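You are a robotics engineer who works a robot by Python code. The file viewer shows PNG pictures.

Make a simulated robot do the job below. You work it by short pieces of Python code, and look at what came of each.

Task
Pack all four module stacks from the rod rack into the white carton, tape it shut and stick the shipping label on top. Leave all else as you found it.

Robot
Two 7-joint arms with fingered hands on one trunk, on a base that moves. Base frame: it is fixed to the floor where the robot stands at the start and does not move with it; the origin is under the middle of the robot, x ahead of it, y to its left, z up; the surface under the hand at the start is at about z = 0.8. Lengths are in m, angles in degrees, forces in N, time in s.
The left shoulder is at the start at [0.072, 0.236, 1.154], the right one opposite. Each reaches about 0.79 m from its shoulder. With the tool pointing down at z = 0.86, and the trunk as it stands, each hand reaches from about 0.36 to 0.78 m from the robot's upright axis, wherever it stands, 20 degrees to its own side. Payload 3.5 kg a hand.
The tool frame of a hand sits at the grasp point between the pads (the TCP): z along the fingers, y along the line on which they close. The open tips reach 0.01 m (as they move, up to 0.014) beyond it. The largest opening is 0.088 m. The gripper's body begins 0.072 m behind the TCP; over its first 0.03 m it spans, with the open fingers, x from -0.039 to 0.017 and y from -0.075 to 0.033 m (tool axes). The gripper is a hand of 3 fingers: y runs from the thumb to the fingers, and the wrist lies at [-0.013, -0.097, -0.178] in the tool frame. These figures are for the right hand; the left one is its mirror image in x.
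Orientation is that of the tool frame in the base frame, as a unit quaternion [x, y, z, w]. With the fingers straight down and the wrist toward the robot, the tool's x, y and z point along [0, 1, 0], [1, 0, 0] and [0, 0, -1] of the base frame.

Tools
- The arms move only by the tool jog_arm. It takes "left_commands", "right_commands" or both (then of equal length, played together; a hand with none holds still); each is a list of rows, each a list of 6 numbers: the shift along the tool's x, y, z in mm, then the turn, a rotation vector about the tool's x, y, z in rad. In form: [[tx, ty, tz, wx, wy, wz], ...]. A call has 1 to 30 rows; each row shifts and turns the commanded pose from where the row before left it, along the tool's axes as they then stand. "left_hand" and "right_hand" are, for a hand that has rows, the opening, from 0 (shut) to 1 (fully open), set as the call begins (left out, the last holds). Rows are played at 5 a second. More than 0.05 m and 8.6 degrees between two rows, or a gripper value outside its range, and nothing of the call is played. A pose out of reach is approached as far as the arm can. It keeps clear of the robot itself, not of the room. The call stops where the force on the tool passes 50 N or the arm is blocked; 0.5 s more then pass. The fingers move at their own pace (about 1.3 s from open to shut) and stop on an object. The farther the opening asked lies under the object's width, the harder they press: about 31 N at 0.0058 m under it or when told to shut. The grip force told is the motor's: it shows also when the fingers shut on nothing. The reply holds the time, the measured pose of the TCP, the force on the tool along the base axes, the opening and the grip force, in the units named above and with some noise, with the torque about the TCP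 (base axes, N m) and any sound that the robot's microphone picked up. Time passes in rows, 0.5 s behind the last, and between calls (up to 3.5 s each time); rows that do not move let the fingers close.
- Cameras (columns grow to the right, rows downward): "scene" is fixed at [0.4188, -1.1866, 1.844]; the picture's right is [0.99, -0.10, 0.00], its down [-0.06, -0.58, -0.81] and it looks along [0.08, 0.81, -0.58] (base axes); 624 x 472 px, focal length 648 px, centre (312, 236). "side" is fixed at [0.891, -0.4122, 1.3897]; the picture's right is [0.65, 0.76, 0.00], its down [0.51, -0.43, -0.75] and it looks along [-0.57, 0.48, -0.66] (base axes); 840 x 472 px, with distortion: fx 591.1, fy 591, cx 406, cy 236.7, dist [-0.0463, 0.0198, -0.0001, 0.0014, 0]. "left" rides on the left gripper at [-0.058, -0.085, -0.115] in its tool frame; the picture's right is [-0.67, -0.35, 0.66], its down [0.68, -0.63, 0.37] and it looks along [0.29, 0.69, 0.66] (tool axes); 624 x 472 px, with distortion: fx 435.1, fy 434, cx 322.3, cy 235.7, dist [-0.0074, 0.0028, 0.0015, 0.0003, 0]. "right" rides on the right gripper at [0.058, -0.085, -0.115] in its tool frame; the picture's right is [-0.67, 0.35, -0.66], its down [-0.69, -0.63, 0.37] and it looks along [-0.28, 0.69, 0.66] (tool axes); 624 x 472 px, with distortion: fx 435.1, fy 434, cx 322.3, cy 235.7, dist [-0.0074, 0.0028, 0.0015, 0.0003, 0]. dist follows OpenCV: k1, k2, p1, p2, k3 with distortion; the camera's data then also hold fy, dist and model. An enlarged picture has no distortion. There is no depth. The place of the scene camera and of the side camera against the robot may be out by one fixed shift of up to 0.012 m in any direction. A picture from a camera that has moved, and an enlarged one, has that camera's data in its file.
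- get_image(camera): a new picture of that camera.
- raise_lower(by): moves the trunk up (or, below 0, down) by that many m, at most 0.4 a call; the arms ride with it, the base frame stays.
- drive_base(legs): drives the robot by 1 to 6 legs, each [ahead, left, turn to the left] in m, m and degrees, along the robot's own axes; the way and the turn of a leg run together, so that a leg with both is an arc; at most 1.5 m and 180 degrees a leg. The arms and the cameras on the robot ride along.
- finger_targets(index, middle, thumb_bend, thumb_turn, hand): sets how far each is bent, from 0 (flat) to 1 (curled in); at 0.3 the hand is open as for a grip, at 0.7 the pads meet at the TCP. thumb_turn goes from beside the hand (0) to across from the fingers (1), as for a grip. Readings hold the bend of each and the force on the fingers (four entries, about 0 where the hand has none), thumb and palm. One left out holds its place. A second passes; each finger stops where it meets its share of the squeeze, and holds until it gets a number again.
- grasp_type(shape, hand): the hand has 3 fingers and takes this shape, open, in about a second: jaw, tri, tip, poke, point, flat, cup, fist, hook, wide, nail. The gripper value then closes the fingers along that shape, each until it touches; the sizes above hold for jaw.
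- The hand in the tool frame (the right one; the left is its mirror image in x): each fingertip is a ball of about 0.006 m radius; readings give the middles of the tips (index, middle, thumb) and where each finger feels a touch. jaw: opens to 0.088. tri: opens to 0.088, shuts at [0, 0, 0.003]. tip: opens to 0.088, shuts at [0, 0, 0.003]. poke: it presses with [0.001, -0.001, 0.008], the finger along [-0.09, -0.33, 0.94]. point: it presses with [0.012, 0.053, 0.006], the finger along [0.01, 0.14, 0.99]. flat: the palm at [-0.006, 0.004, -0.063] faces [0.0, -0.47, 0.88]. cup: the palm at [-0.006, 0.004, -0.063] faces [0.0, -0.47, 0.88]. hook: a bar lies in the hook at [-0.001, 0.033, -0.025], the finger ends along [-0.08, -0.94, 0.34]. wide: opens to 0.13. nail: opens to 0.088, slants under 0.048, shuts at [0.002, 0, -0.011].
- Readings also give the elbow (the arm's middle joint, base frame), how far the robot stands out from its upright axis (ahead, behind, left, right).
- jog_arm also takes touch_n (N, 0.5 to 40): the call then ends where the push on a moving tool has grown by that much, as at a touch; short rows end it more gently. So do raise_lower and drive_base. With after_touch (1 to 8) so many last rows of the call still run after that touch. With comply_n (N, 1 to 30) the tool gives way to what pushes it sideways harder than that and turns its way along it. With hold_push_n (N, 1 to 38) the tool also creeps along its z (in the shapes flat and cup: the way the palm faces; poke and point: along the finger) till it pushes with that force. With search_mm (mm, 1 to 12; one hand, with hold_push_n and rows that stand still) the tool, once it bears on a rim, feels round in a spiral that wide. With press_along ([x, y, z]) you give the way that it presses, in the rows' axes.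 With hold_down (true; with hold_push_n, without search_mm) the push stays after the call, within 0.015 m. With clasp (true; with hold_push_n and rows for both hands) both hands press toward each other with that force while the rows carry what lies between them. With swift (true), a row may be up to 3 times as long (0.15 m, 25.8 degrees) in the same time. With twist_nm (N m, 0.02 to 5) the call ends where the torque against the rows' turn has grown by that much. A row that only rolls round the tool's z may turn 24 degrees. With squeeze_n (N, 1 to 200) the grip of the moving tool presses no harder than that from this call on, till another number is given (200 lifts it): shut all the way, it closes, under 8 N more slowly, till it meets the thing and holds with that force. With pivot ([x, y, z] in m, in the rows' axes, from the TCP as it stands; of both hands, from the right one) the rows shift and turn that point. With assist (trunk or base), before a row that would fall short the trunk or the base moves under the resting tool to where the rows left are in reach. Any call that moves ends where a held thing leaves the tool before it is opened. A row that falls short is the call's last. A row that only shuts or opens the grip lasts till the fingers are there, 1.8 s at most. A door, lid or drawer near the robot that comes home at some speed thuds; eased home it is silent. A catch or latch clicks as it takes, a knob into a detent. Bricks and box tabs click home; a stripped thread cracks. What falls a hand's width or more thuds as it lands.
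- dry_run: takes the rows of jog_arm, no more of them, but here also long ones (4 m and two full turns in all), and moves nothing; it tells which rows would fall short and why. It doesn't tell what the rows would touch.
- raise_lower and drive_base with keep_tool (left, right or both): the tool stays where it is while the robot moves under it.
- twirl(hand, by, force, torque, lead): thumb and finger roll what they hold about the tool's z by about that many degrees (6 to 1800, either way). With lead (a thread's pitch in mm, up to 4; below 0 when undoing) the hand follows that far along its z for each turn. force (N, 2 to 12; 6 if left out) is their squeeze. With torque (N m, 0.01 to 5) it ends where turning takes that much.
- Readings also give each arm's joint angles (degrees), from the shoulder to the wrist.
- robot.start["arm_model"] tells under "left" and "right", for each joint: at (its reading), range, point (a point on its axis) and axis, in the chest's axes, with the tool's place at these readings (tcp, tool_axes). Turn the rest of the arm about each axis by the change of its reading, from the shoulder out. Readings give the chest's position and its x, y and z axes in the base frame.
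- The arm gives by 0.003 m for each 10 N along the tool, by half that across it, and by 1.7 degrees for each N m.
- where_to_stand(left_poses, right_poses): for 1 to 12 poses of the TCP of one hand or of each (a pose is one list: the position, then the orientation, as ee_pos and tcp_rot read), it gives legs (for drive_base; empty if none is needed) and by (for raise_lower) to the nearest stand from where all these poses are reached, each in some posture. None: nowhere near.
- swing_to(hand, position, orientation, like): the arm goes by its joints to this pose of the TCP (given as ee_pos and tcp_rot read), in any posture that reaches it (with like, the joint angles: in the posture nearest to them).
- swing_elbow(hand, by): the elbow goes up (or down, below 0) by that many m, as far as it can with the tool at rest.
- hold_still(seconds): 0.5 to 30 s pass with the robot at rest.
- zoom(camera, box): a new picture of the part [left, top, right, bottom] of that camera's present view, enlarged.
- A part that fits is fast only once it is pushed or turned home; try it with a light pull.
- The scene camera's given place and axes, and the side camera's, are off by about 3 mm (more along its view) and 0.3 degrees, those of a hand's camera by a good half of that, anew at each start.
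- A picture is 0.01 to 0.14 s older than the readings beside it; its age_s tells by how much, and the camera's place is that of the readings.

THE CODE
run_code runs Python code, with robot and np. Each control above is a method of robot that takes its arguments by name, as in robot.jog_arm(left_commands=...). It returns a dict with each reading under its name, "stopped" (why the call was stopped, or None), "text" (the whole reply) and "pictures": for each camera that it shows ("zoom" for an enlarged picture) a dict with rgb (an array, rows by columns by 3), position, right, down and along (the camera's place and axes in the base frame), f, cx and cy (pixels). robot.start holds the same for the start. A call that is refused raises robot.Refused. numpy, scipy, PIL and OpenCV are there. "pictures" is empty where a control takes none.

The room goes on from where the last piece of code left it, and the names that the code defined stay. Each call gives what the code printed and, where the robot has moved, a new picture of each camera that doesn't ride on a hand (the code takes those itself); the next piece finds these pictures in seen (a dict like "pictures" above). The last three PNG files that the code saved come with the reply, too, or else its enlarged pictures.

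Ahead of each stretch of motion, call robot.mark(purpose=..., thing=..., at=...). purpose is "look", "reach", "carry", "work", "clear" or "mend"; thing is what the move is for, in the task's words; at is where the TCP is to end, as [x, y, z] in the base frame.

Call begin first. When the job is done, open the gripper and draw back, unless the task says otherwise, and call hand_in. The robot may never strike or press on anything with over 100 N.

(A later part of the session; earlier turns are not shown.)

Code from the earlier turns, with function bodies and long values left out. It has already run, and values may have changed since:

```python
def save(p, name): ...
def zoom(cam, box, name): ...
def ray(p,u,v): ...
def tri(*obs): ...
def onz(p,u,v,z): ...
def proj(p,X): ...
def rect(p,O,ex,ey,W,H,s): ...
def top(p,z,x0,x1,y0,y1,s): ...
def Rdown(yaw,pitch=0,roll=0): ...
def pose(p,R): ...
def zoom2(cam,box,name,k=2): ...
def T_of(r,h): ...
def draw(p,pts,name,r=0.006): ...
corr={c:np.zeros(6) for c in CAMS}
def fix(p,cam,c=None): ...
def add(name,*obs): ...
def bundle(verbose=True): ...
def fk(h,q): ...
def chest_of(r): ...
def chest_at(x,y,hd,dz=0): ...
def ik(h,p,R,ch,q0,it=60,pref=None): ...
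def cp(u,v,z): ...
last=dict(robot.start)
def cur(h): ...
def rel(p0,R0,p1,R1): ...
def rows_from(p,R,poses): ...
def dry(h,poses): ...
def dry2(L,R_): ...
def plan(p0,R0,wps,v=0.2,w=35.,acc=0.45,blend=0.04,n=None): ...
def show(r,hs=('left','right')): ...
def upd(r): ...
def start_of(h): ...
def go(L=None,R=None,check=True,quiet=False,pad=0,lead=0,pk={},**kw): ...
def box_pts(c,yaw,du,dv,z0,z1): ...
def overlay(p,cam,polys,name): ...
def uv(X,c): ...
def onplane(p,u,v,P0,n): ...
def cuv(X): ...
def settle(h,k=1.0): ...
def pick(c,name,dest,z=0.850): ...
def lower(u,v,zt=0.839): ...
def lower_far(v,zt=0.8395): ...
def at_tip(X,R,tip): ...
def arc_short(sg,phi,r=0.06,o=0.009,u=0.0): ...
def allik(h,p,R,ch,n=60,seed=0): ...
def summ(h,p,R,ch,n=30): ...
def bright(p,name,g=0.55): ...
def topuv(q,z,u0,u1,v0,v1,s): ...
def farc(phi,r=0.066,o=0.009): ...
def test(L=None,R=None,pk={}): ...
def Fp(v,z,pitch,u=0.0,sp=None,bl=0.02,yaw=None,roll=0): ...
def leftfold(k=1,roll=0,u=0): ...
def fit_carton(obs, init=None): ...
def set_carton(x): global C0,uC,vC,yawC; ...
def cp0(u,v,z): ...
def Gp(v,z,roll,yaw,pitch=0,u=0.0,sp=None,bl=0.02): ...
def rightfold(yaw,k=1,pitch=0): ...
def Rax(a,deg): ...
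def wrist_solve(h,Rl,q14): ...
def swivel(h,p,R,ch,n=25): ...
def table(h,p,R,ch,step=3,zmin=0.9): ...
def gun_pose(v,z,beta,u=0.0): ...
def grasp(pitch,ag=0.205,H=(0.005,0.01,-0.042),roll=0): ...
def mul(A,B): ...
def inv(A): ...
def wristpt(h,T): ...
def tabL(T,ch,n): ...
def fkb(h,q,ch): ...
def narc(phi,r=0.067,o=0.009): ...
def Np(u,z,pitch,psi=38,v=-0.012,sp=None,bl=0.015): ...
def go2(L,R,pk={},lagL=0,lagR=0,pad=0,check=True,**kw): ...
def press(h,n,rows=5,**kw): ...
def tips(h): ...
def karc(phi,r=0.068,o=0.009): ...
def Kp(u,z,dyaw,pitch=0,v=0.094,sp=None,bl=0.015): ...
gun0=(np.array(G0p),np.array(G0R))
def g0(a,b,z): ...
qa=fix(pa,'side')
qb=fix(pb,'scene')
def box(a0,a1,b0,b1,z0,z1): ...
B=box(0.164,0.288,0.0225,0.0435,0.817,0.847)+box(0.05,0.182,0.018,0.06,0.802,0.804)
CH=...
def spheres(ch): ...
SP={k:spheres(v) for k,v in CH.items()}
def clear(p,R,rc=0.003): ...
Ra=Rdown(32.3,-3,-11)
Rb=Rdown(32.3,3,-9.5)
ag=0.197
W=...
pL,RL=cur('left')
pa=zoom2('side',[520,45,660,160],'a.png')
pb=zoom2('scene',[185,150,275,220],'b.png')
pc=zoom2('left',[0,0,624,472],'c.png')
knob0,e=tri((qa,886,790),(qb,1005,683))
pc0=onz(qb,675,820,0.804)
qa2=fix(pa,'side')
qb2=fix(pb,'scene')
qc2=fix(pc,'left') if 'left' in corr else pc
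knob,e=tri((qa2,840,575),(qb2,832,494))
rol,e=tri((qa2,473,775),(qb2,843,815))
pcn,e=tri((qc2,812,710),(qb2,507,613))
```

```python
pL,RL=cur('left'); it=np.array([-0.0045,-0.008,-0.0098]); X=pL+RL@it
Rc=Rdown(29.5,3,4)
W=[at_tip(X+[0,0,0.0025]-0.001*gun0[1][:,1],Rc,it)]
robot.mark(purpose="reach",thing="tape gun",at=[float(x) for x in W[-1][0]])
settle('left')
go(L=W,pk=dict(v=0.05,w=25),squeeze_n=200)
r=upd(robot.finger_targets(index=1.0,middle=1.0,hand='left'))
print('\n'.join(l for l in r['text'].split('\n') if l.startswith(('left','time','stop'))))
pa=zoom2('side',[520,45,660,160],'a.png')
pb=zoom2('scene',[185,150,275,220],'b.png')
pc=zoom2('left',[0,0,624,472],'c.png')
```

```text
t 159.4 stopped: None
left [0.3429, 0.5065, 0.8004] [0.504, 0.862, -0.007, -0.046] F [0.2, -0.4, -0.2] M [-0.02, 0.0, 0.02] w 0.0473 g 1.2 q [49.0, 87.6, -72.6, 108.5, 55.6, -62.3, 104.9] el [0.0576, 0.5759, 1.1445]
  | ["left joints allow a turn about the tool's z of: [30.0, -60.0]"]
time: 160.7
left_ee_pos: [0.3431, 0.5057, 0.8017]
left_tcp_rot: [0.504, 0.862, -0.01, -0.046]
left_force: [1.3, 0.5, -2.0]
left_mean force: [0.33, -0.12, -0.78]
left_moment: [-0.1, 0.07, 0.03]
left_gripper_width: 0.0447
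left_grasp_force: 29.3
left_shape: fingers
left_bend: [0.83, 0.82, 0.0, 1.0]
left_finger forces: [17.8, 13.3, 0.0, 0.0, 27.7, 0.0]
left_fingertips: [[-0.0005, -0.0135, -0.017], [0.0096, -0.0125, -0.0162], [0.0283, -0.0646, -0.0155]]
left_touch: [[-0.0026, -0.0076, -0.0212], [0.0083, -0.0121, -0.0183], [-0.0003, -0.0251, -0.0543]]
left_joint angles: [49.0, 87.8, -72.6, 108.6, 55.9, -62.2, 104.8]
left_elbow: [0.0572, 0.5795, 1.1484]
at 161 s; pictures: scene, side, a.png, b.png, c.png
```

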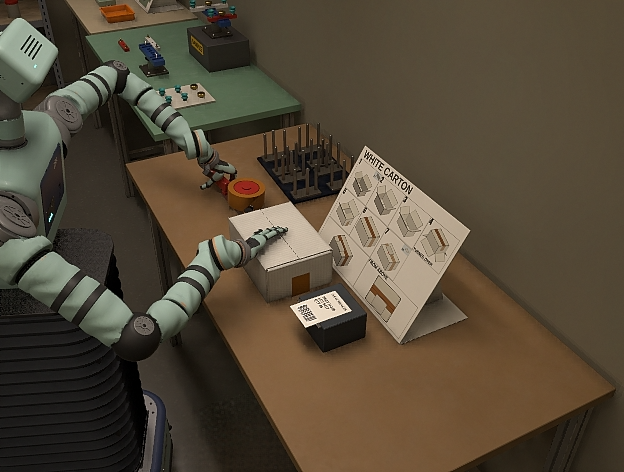

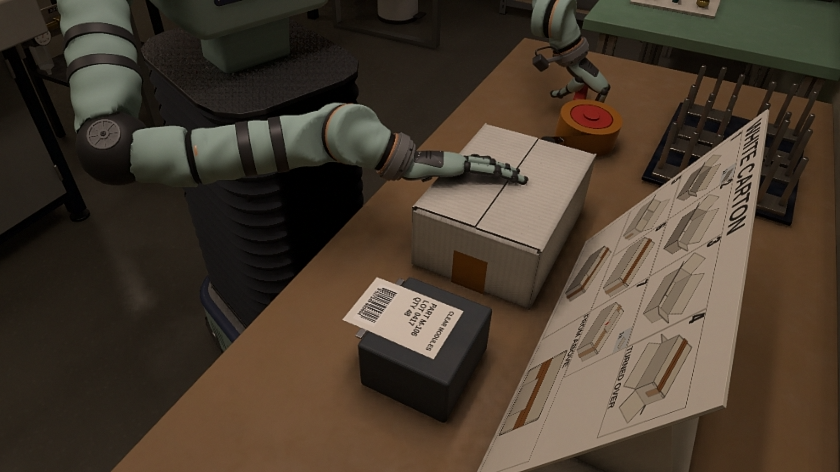

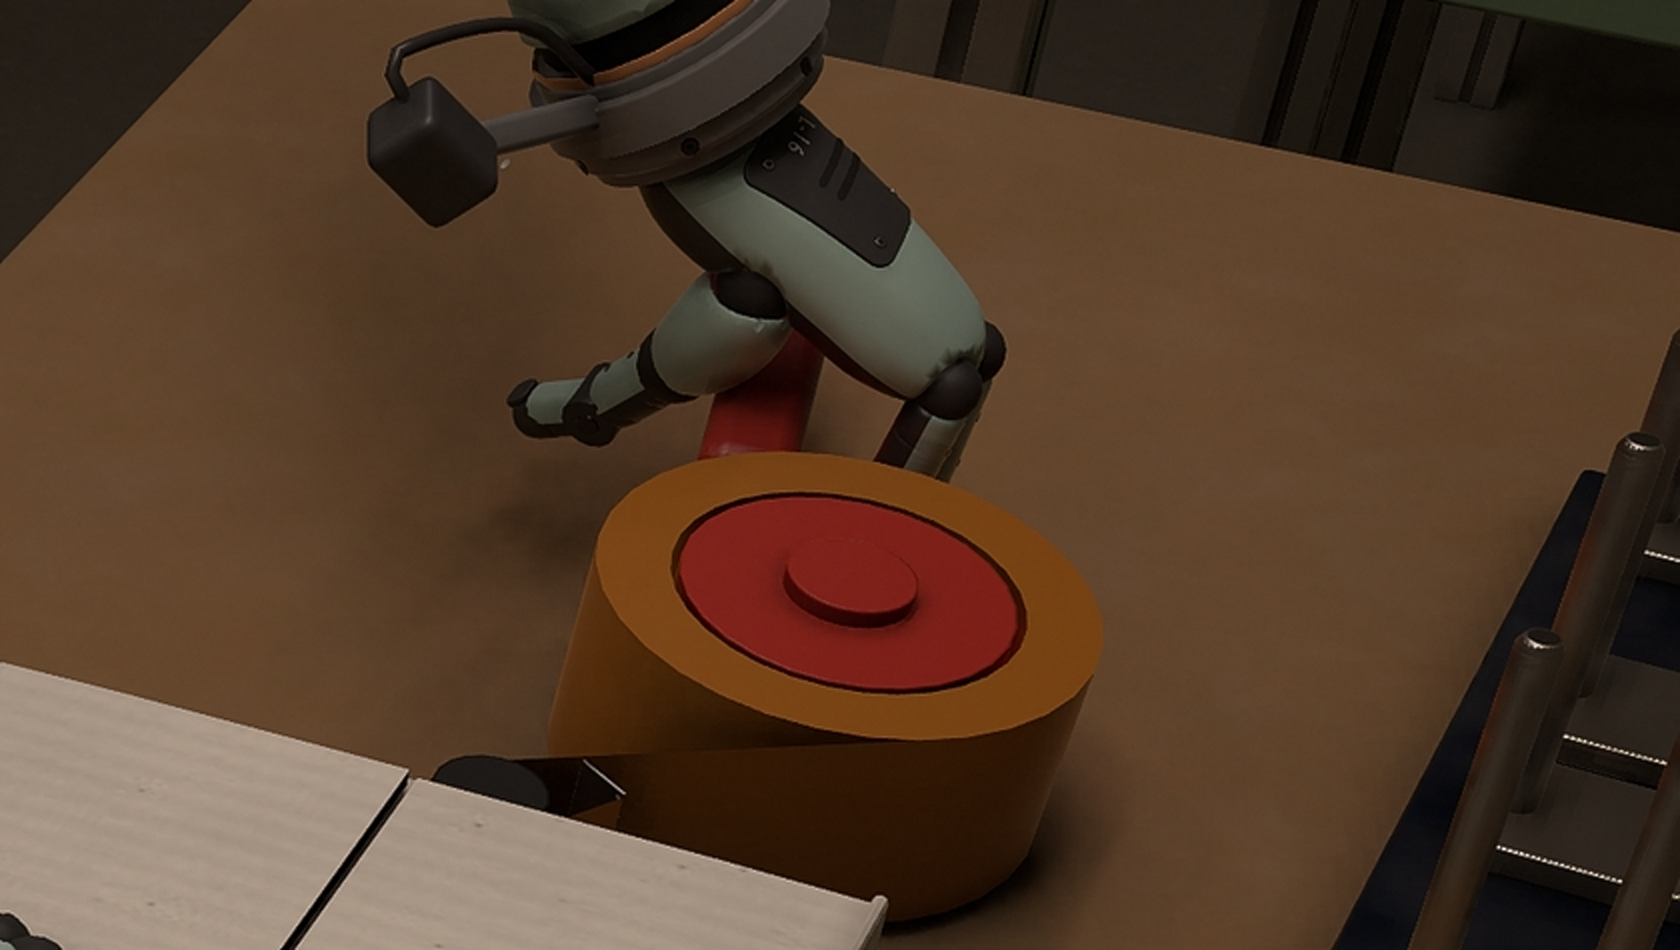

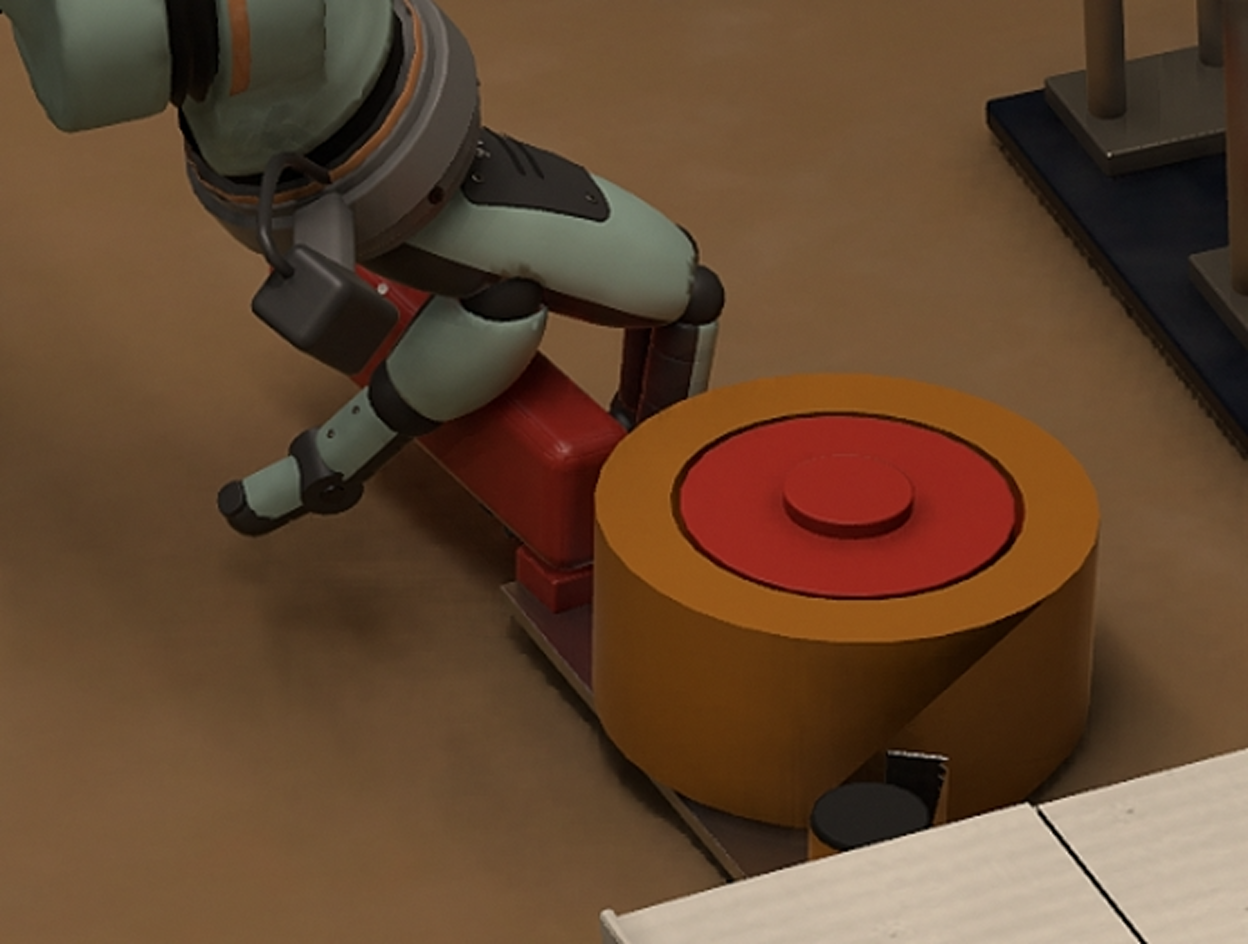

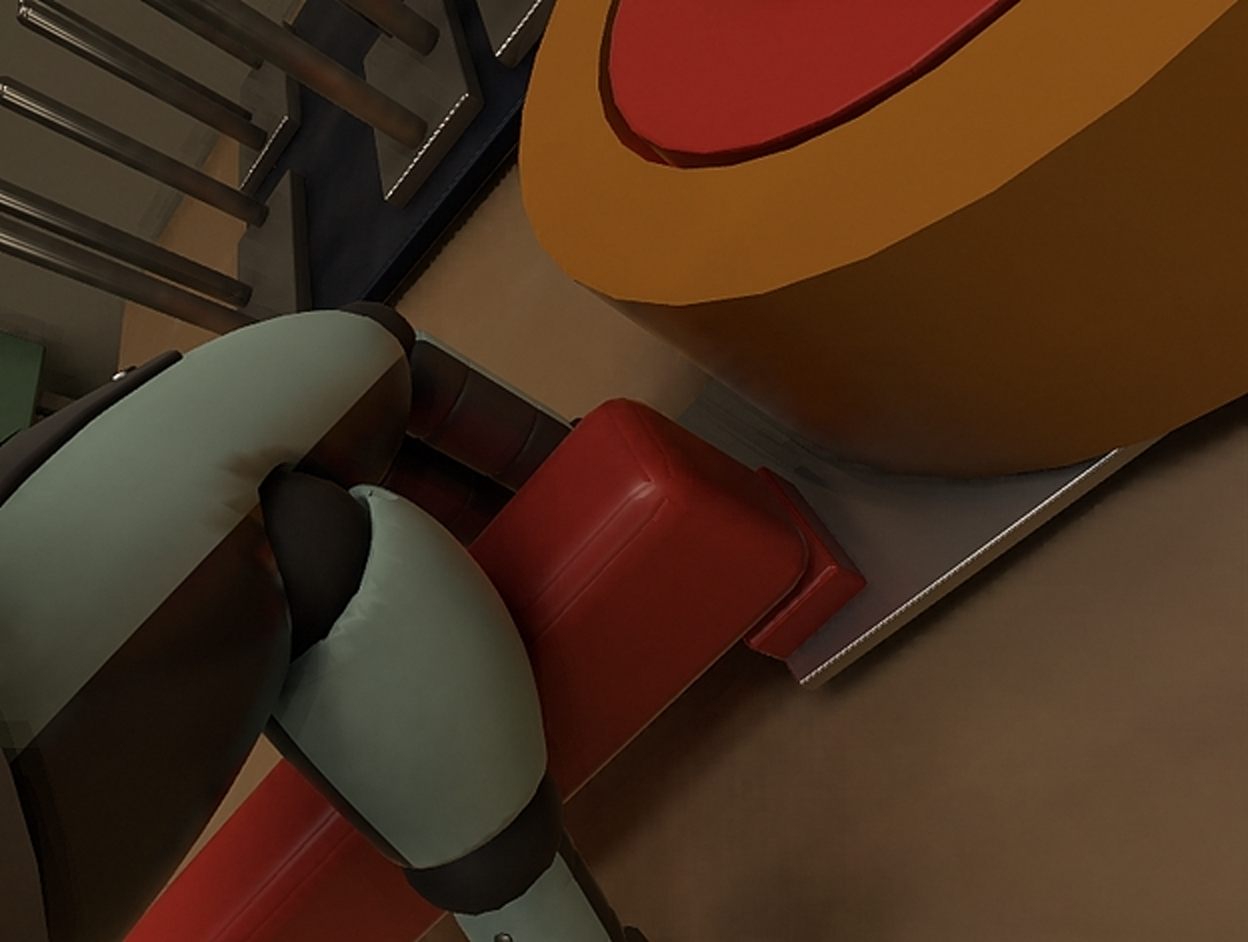

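```python
pL,RL=cur('left'); ct=np.array([0.002,-0.004,-0.018]); X=pL+RL@ct; print(X)
Rc=Rdown(30.5,-13,6)
Xn=X+[0,0,0.019]+0.001*gun0[1][:,1]
W=[at_tip(X+[0,0,0.008],Rdown(30,0,5),ct)+(0.04,0.004),at_tip(Xn,Rc,ct)+(0.04,)]
print('thumb bottom',(W[-1][0]+Rc@np.array([0.0067,-0.0668,-0.0082]))[2]-0.007)
robot.mark(purpose="mend",thing="tape gun",at=[float(x) for x in W[-1][0]])
r=upd(robot.finger_targets(index=0.805,middle=0.80,hand='left')); print(last['left_finger forces'],last['left_fingertips'],last.get('left_touch'))
go(L=W,pk=dict(v=0.04,w=18),pad=1)
print(last['left_finger forces'],last['left_fingertips'],last.get('left_touch'))
pa=zoom2('side',[520,45,660,160],'a.png')
pb=zoom2('scene',[185,150,275,220],'b.png')
pc=zoom2('left',[0,0,624,472],'c.png')
```

```text
[0.3403 0.505  0.82  ]
thumb bottom 0.8088685796812349
[9.9, 0.0, 0.0, 0.0, 6.4, 0.0] [[-0.0013, -0.0112, -0.0148], [0.0094, -0.0094, -0.0125], [0.0291, -0.0632, -0.0149]] [[-0.0042, -0.0035, -0.0184], None, [-0.0003, -0.0247, -0.0522]]
t 163.5 stopped: stopped in row 5 (left hand): the held thing left the tool; the commanded pose is now the measured one
left [0.3483, 0.5093, 0.8159] [0.49, 0.867, 0.087, -0.011] F [0.4, -0.5, -1.6] M [0.02, -0.03, -0.01] w 0.0471 g 1.0 q [45.6, 88.0, -70.7, 114.6, 41.9, -72.0, 120.1] el [0.0525, 0.5831, 1.1421]
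  | ["left joints allow a turn about the tool's z of: [40.0, -50.0]", 'stopped in row 5 (left hand): the held thing left the tool; the commanded pose is now the measured one']
[1.3, 0.7, 0.1, 0.0, 0.0, 0.0] [[-0.0034, -0.0104, -0.0115], [0.0075, -0.0105, -0.0128], [0.0279, -0.0637, -0.0155]] [[-0.0033, -0.0075, -0.0173], [0.0069, -0.0069, -0.0161], None]
at 164 s; pictures: scene, side, a.png, b.png, c.png
```

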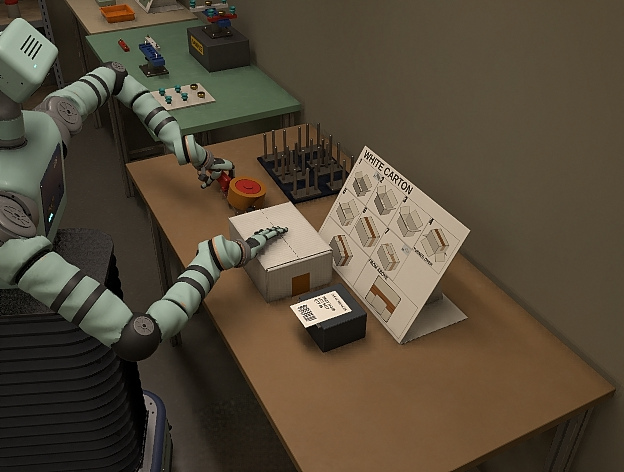

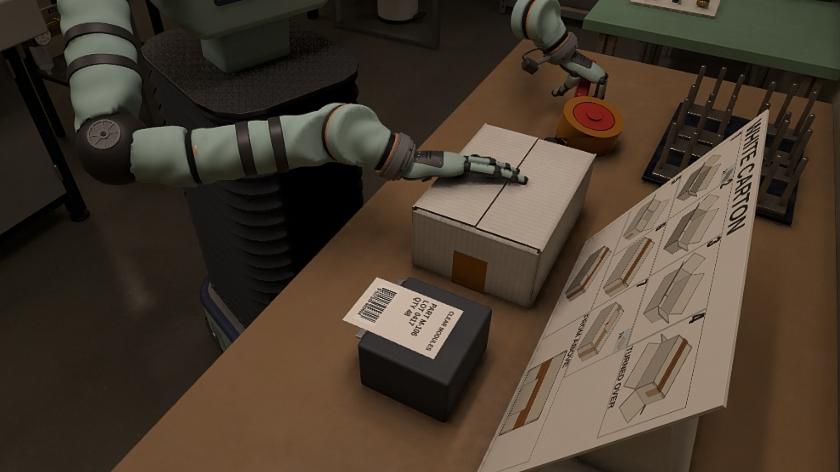

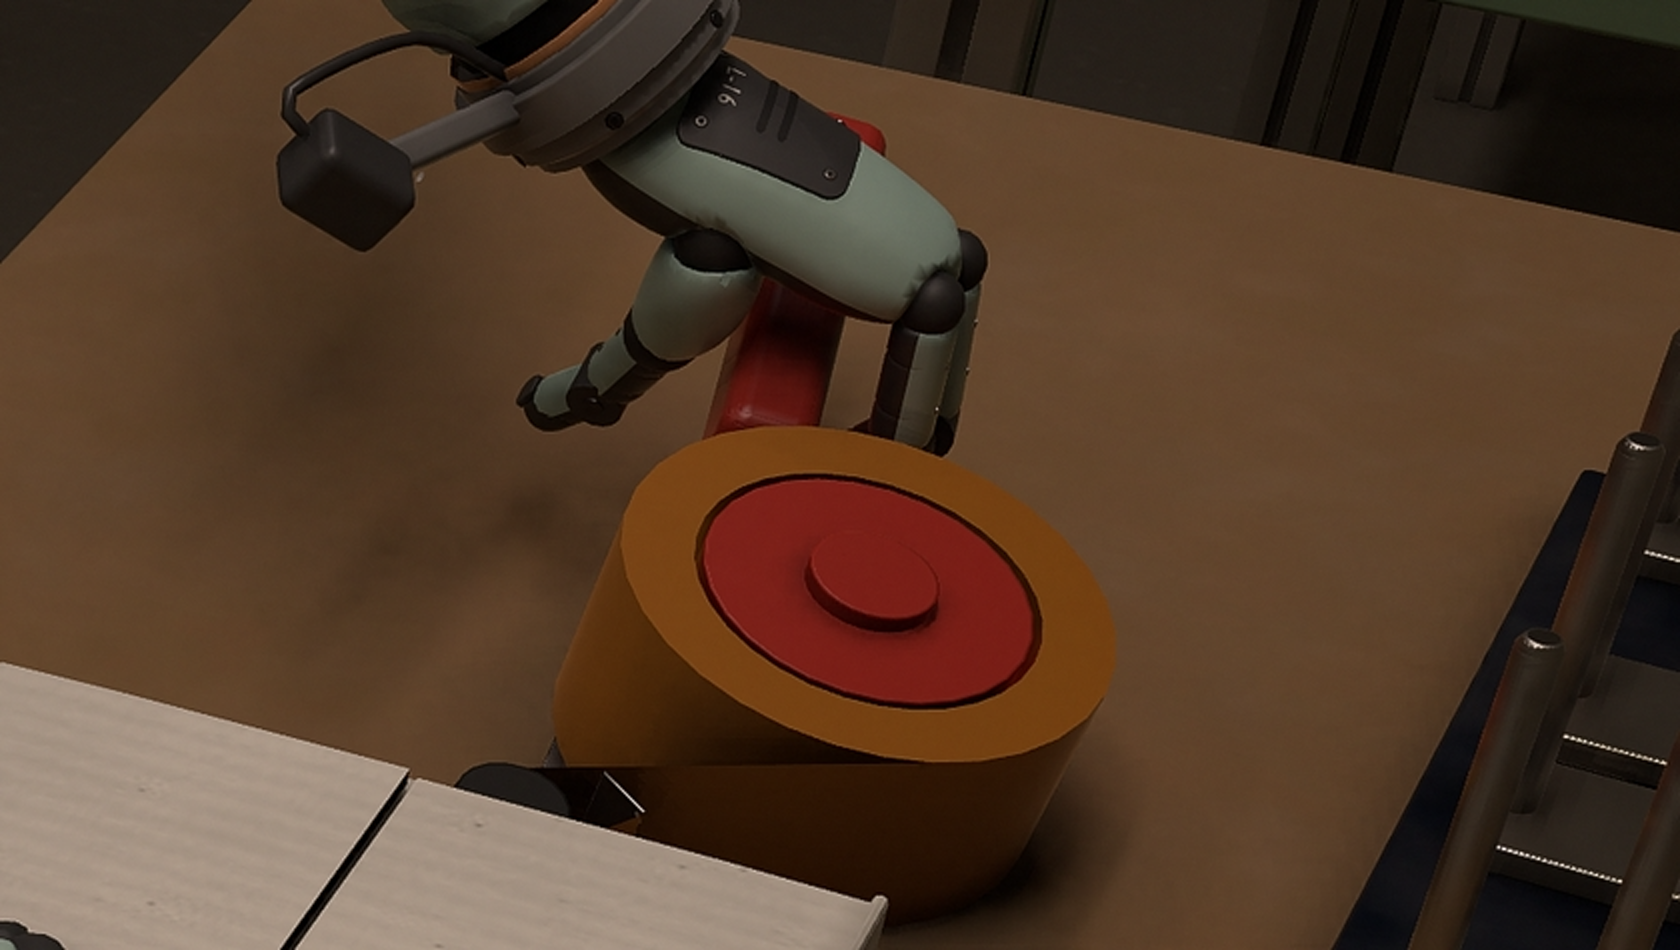

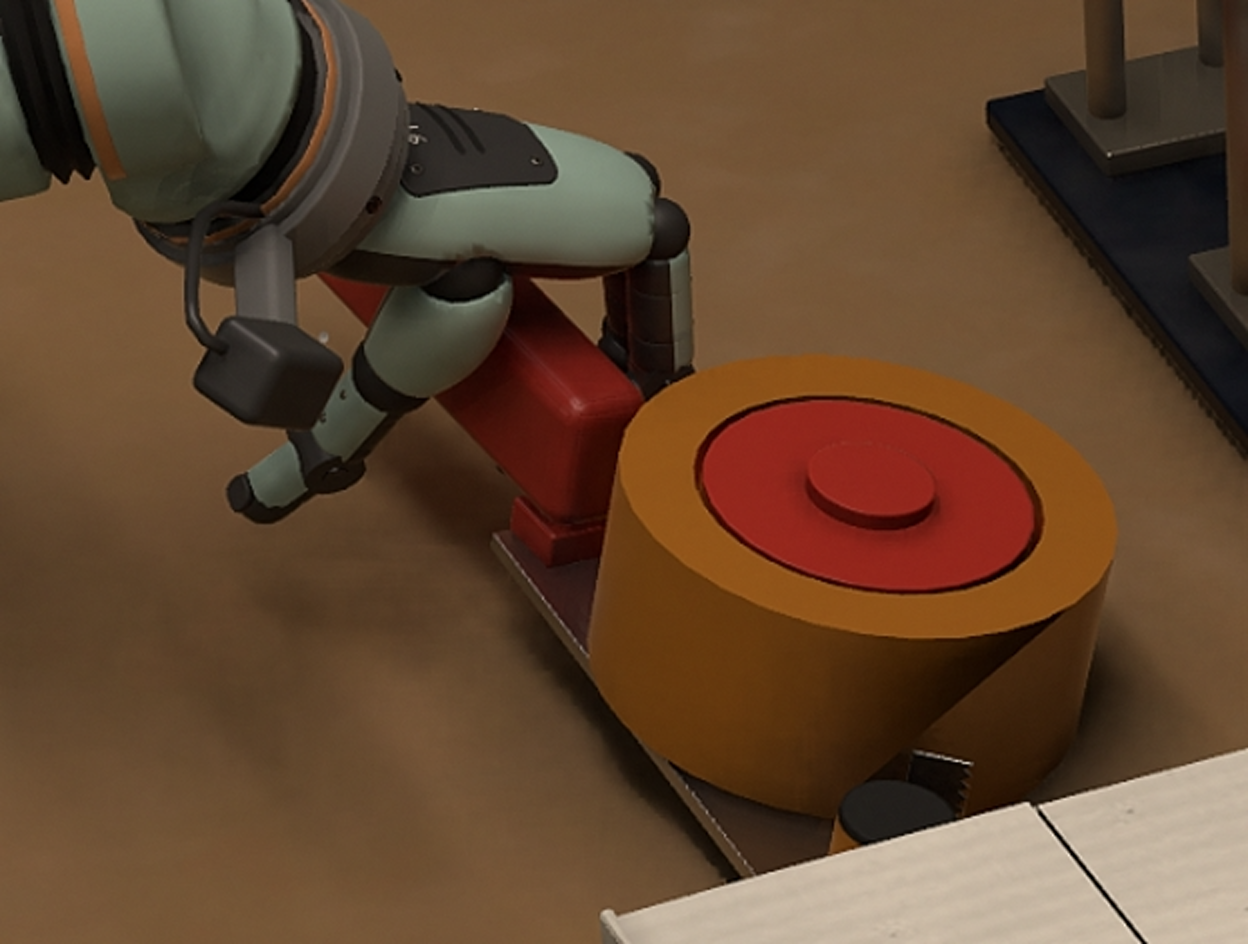

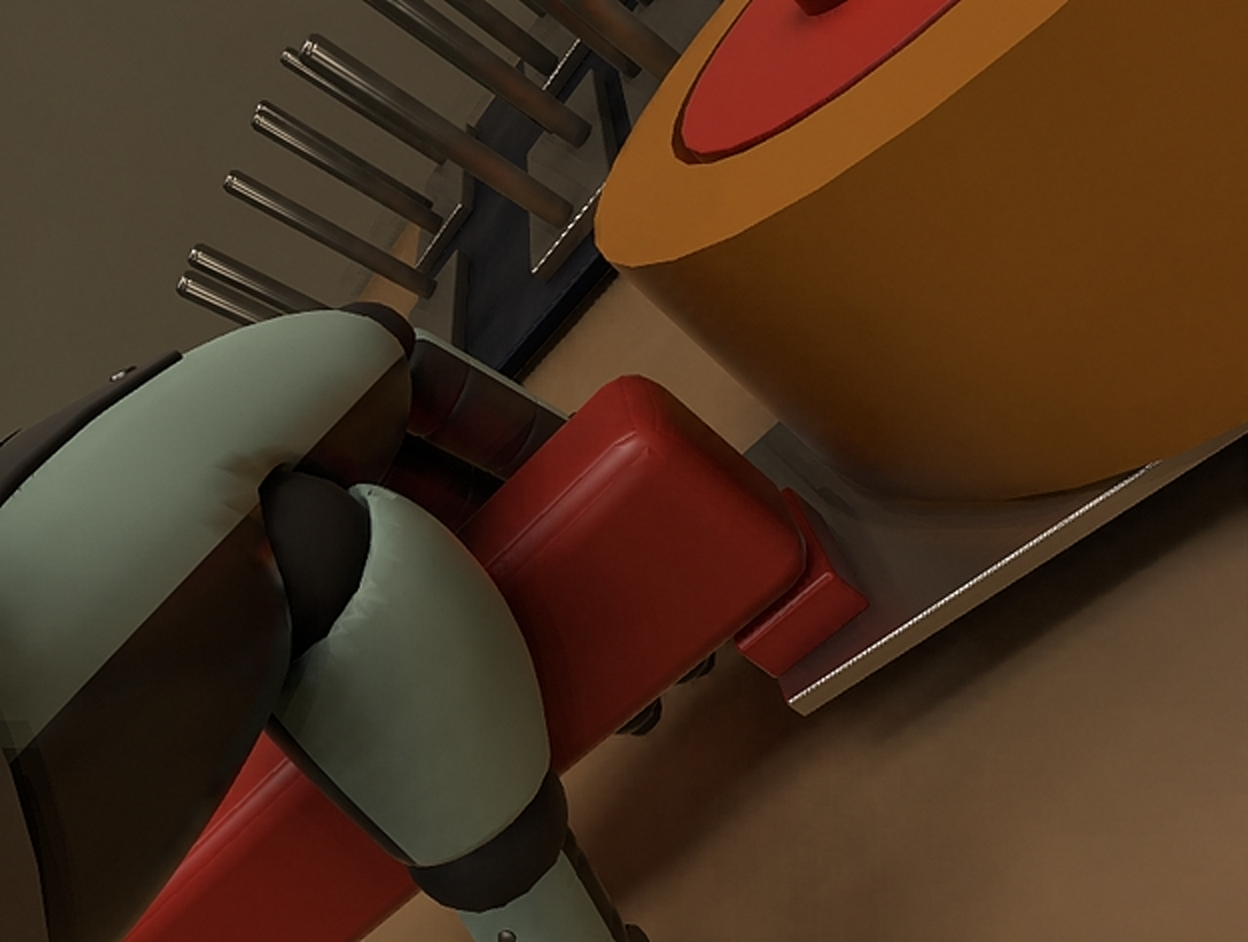

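```python
robot.mark(purpose="reach",thing="tape gun",at=[float(x) for x in cur('left')[0]])
r=upd(robot.finger_targets(index=1.0,middle=1.0,hand='left'))
print('\n'.join(l for l in r['text'].split('\n') if l.startswith(('left','time','stop'))))
pa=zoom2('side',[520,45,660,160],'a.png')
pb=zoom2('scene',[185,150,275,220],'b.png')
pc=zoom2('left',[0,0,624,472],'c.png')
```

```text
time: 164.7
left_ee_pos: [0.3482, 0.5094, 0.8158]
left_tcp_rot: [0.49, 0.867, 0.088, -0.011]
left_force: [0.0, 0.3, -0.9]
left_mean force: [0.24, -0.13, -0.19]
left_moment: [0.04, -0.04, -0.03]
left_gripper_width: 0.045
left_grasp_force: 5.2
left_shape: fingers
left_bend: [0.88, 0.92, 0.0, 1.0]
left_finger forces: [0.1, 6.0, 0.0, 0.1, 0.5, 4.3]
left_fingertips: [[-0.0061, -0.0163, -0.0279], [0.0085, -0.0187, -0.0345], [0.0296, -0.0645, -0.0157]]
left_touch: [-, [0.0073, -0.0166, -0.0379], [-0.0028, -0.0162, -0.0608]]
left_joint angles: [45.5, 87.9, -70.8, 114.6, 41.8, -72.0, 120.2]
left_elbow: [0.0525, 0.5831, 1.1421]
at 165 s; pictures: scene, side, a.png, b.png, c.png
```

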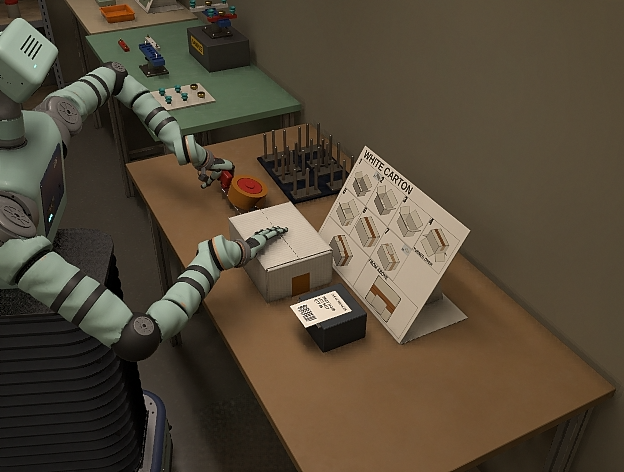

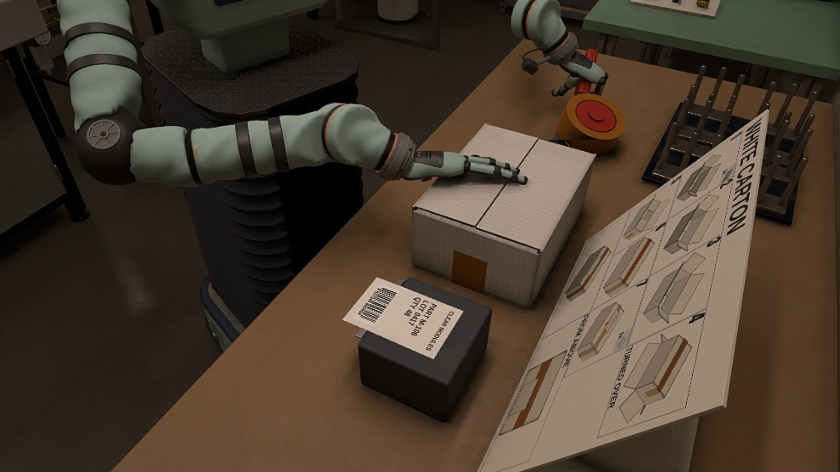

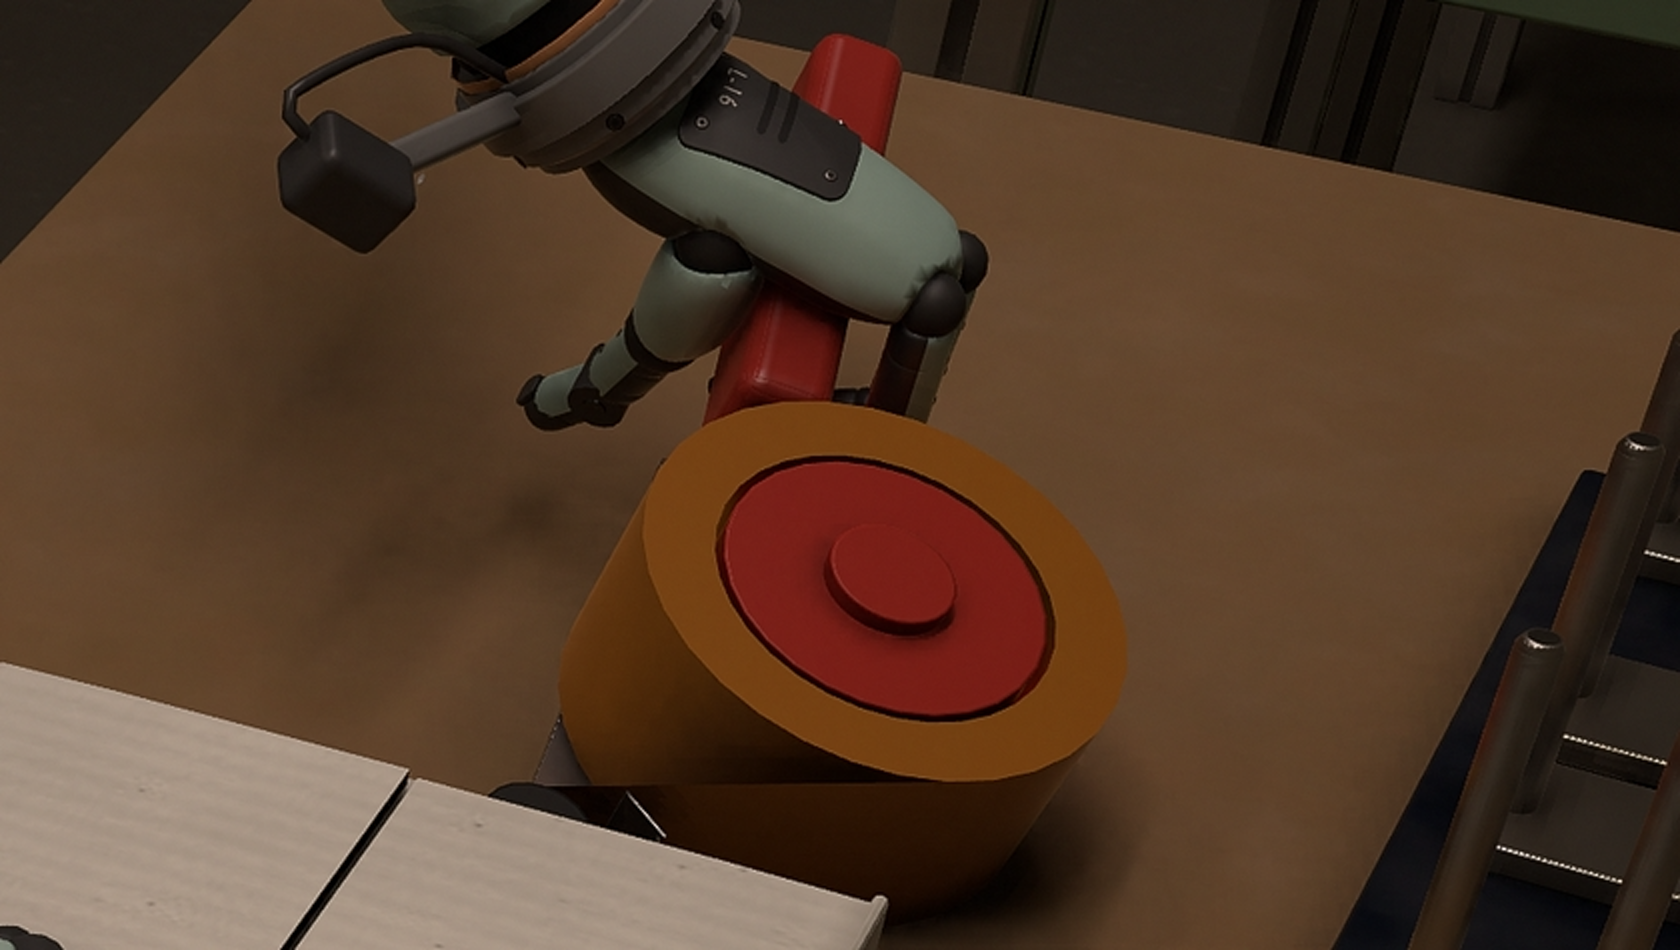

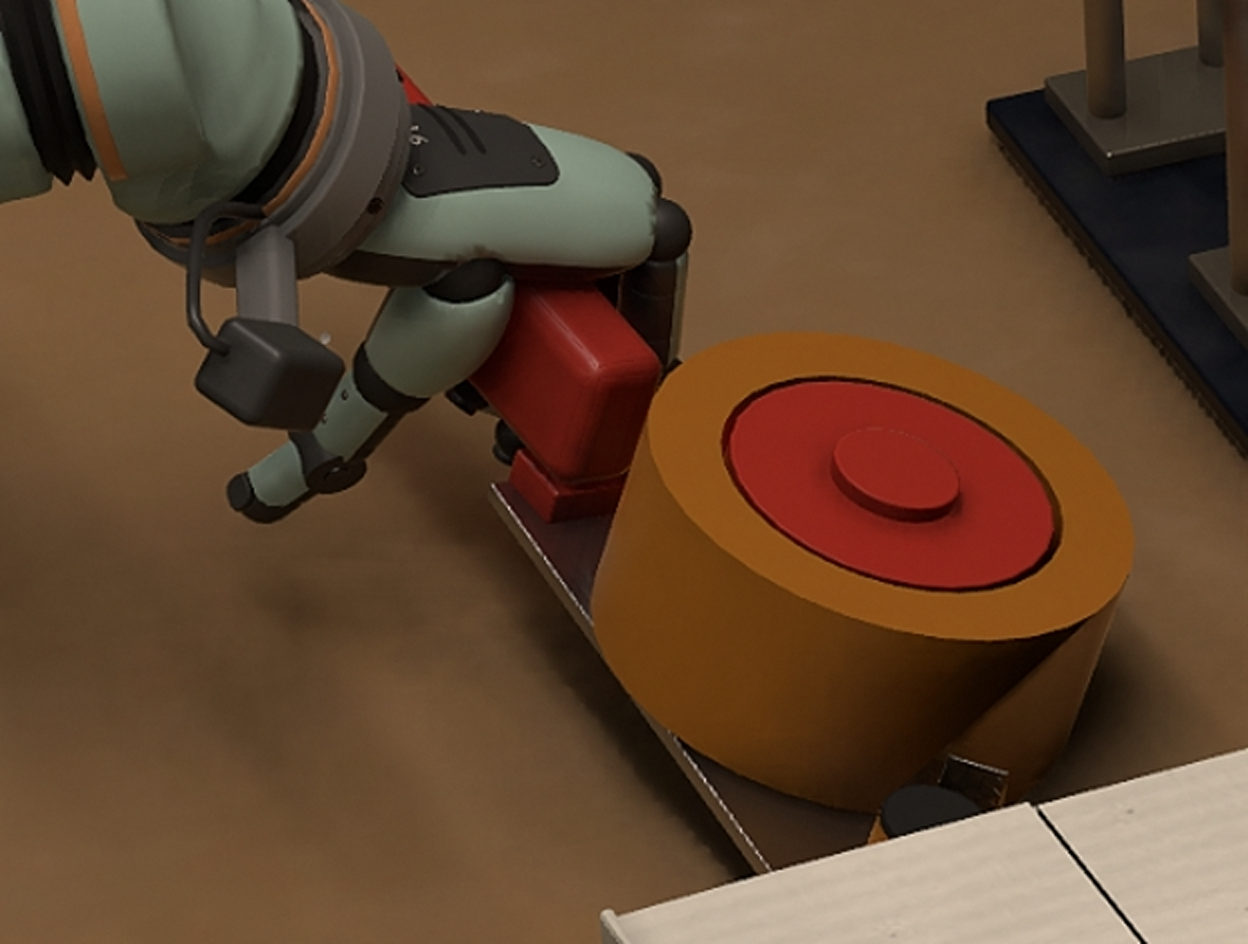

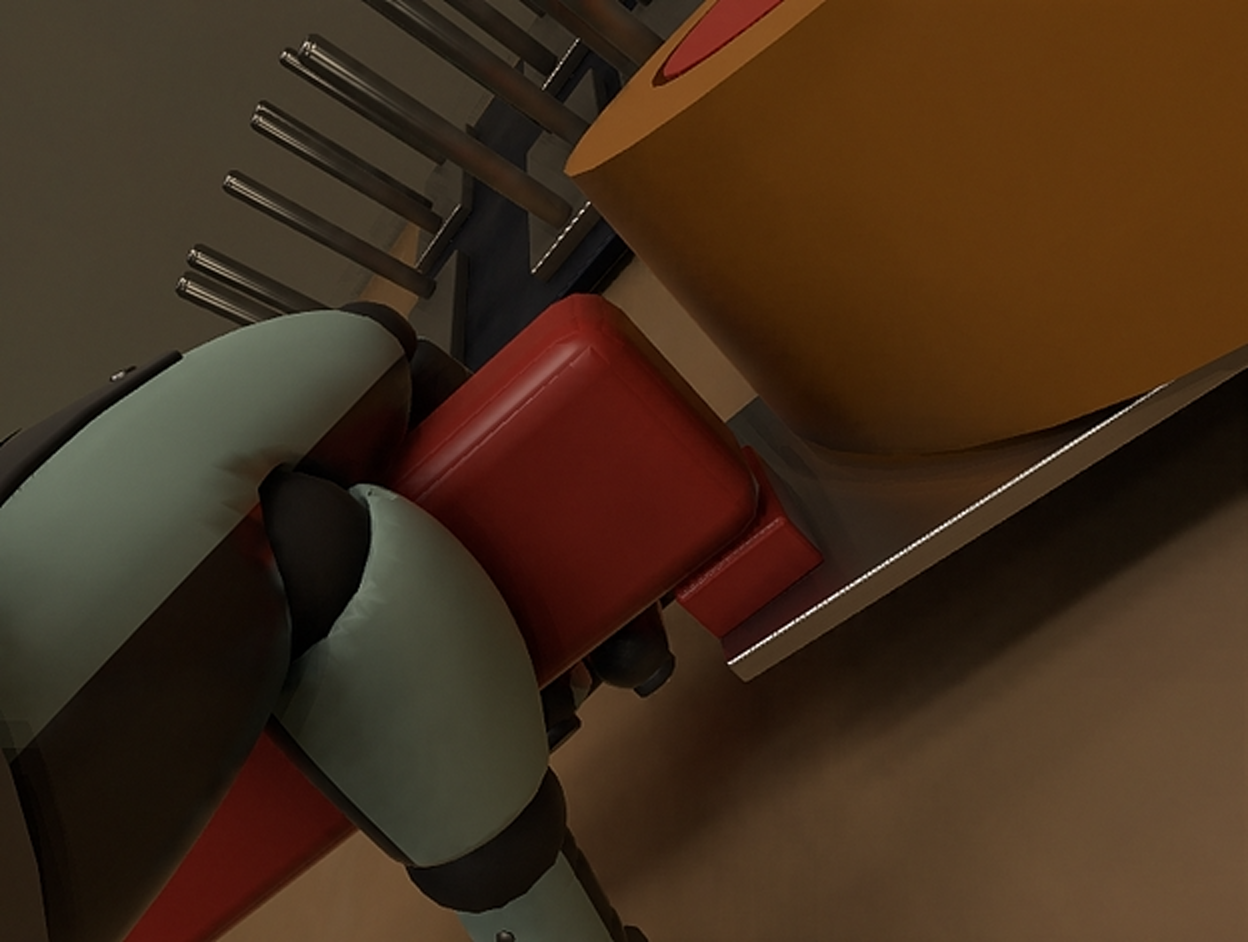

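```python
r=robot.get_image(camera='left'); print(r['text'][:1500])
r=upd(robot.hold_still(seconds=0.6))
print('\n'.join(l for l in r['text'].split('\n') if l.startswith(('left','time','stop'))))
pa=zoom2('side',[520,45,660,160],'a.png')
pb=zoom2('scene',[185,150,275,220],'b.png')
pc=zoom2('left',[0,0,624,472],'c.png')
```

```text
taken
time: 165.3
left_ee_pos: [0.3482, 0.5094, 0.8157]
left_tcp_rot: [0.49, 0.867, 0.088, -0.011]
left_force: [0.3, -0.8, 0.2]
left_mean force: [0.01, -0.47, 0.24]
left_moment: [0.09, -0.01, -0.01]
left_gripper_width: 0.0449
left_grasp_force: 5.2
left_shape: fingers
left_bend: [0.88, 0.92, 0.0, 1.0]
left_finger forces: [0.2, 6.0, 0.0, 0.0, 0.4, 4.3]
left_fingertips: [[-0.0061, -0.0163, -0.0279], [0.0085, -0.0187, -0.0345], [0.0279, -0.0645, -0.0151]]
left_touch: [-, [0.0071, -0.017, -0.0382], [-0.0031, -0.0166, -0.061]]
left_joint angles: [45.5, 87.9, -70.8, 114.6, 41.8, -72.0, 120.2]
left_elbow: [0.0525, 0.5831, 1.1421]
at 165 s; pictures: scene, side, a.png, b.png, c.png
```

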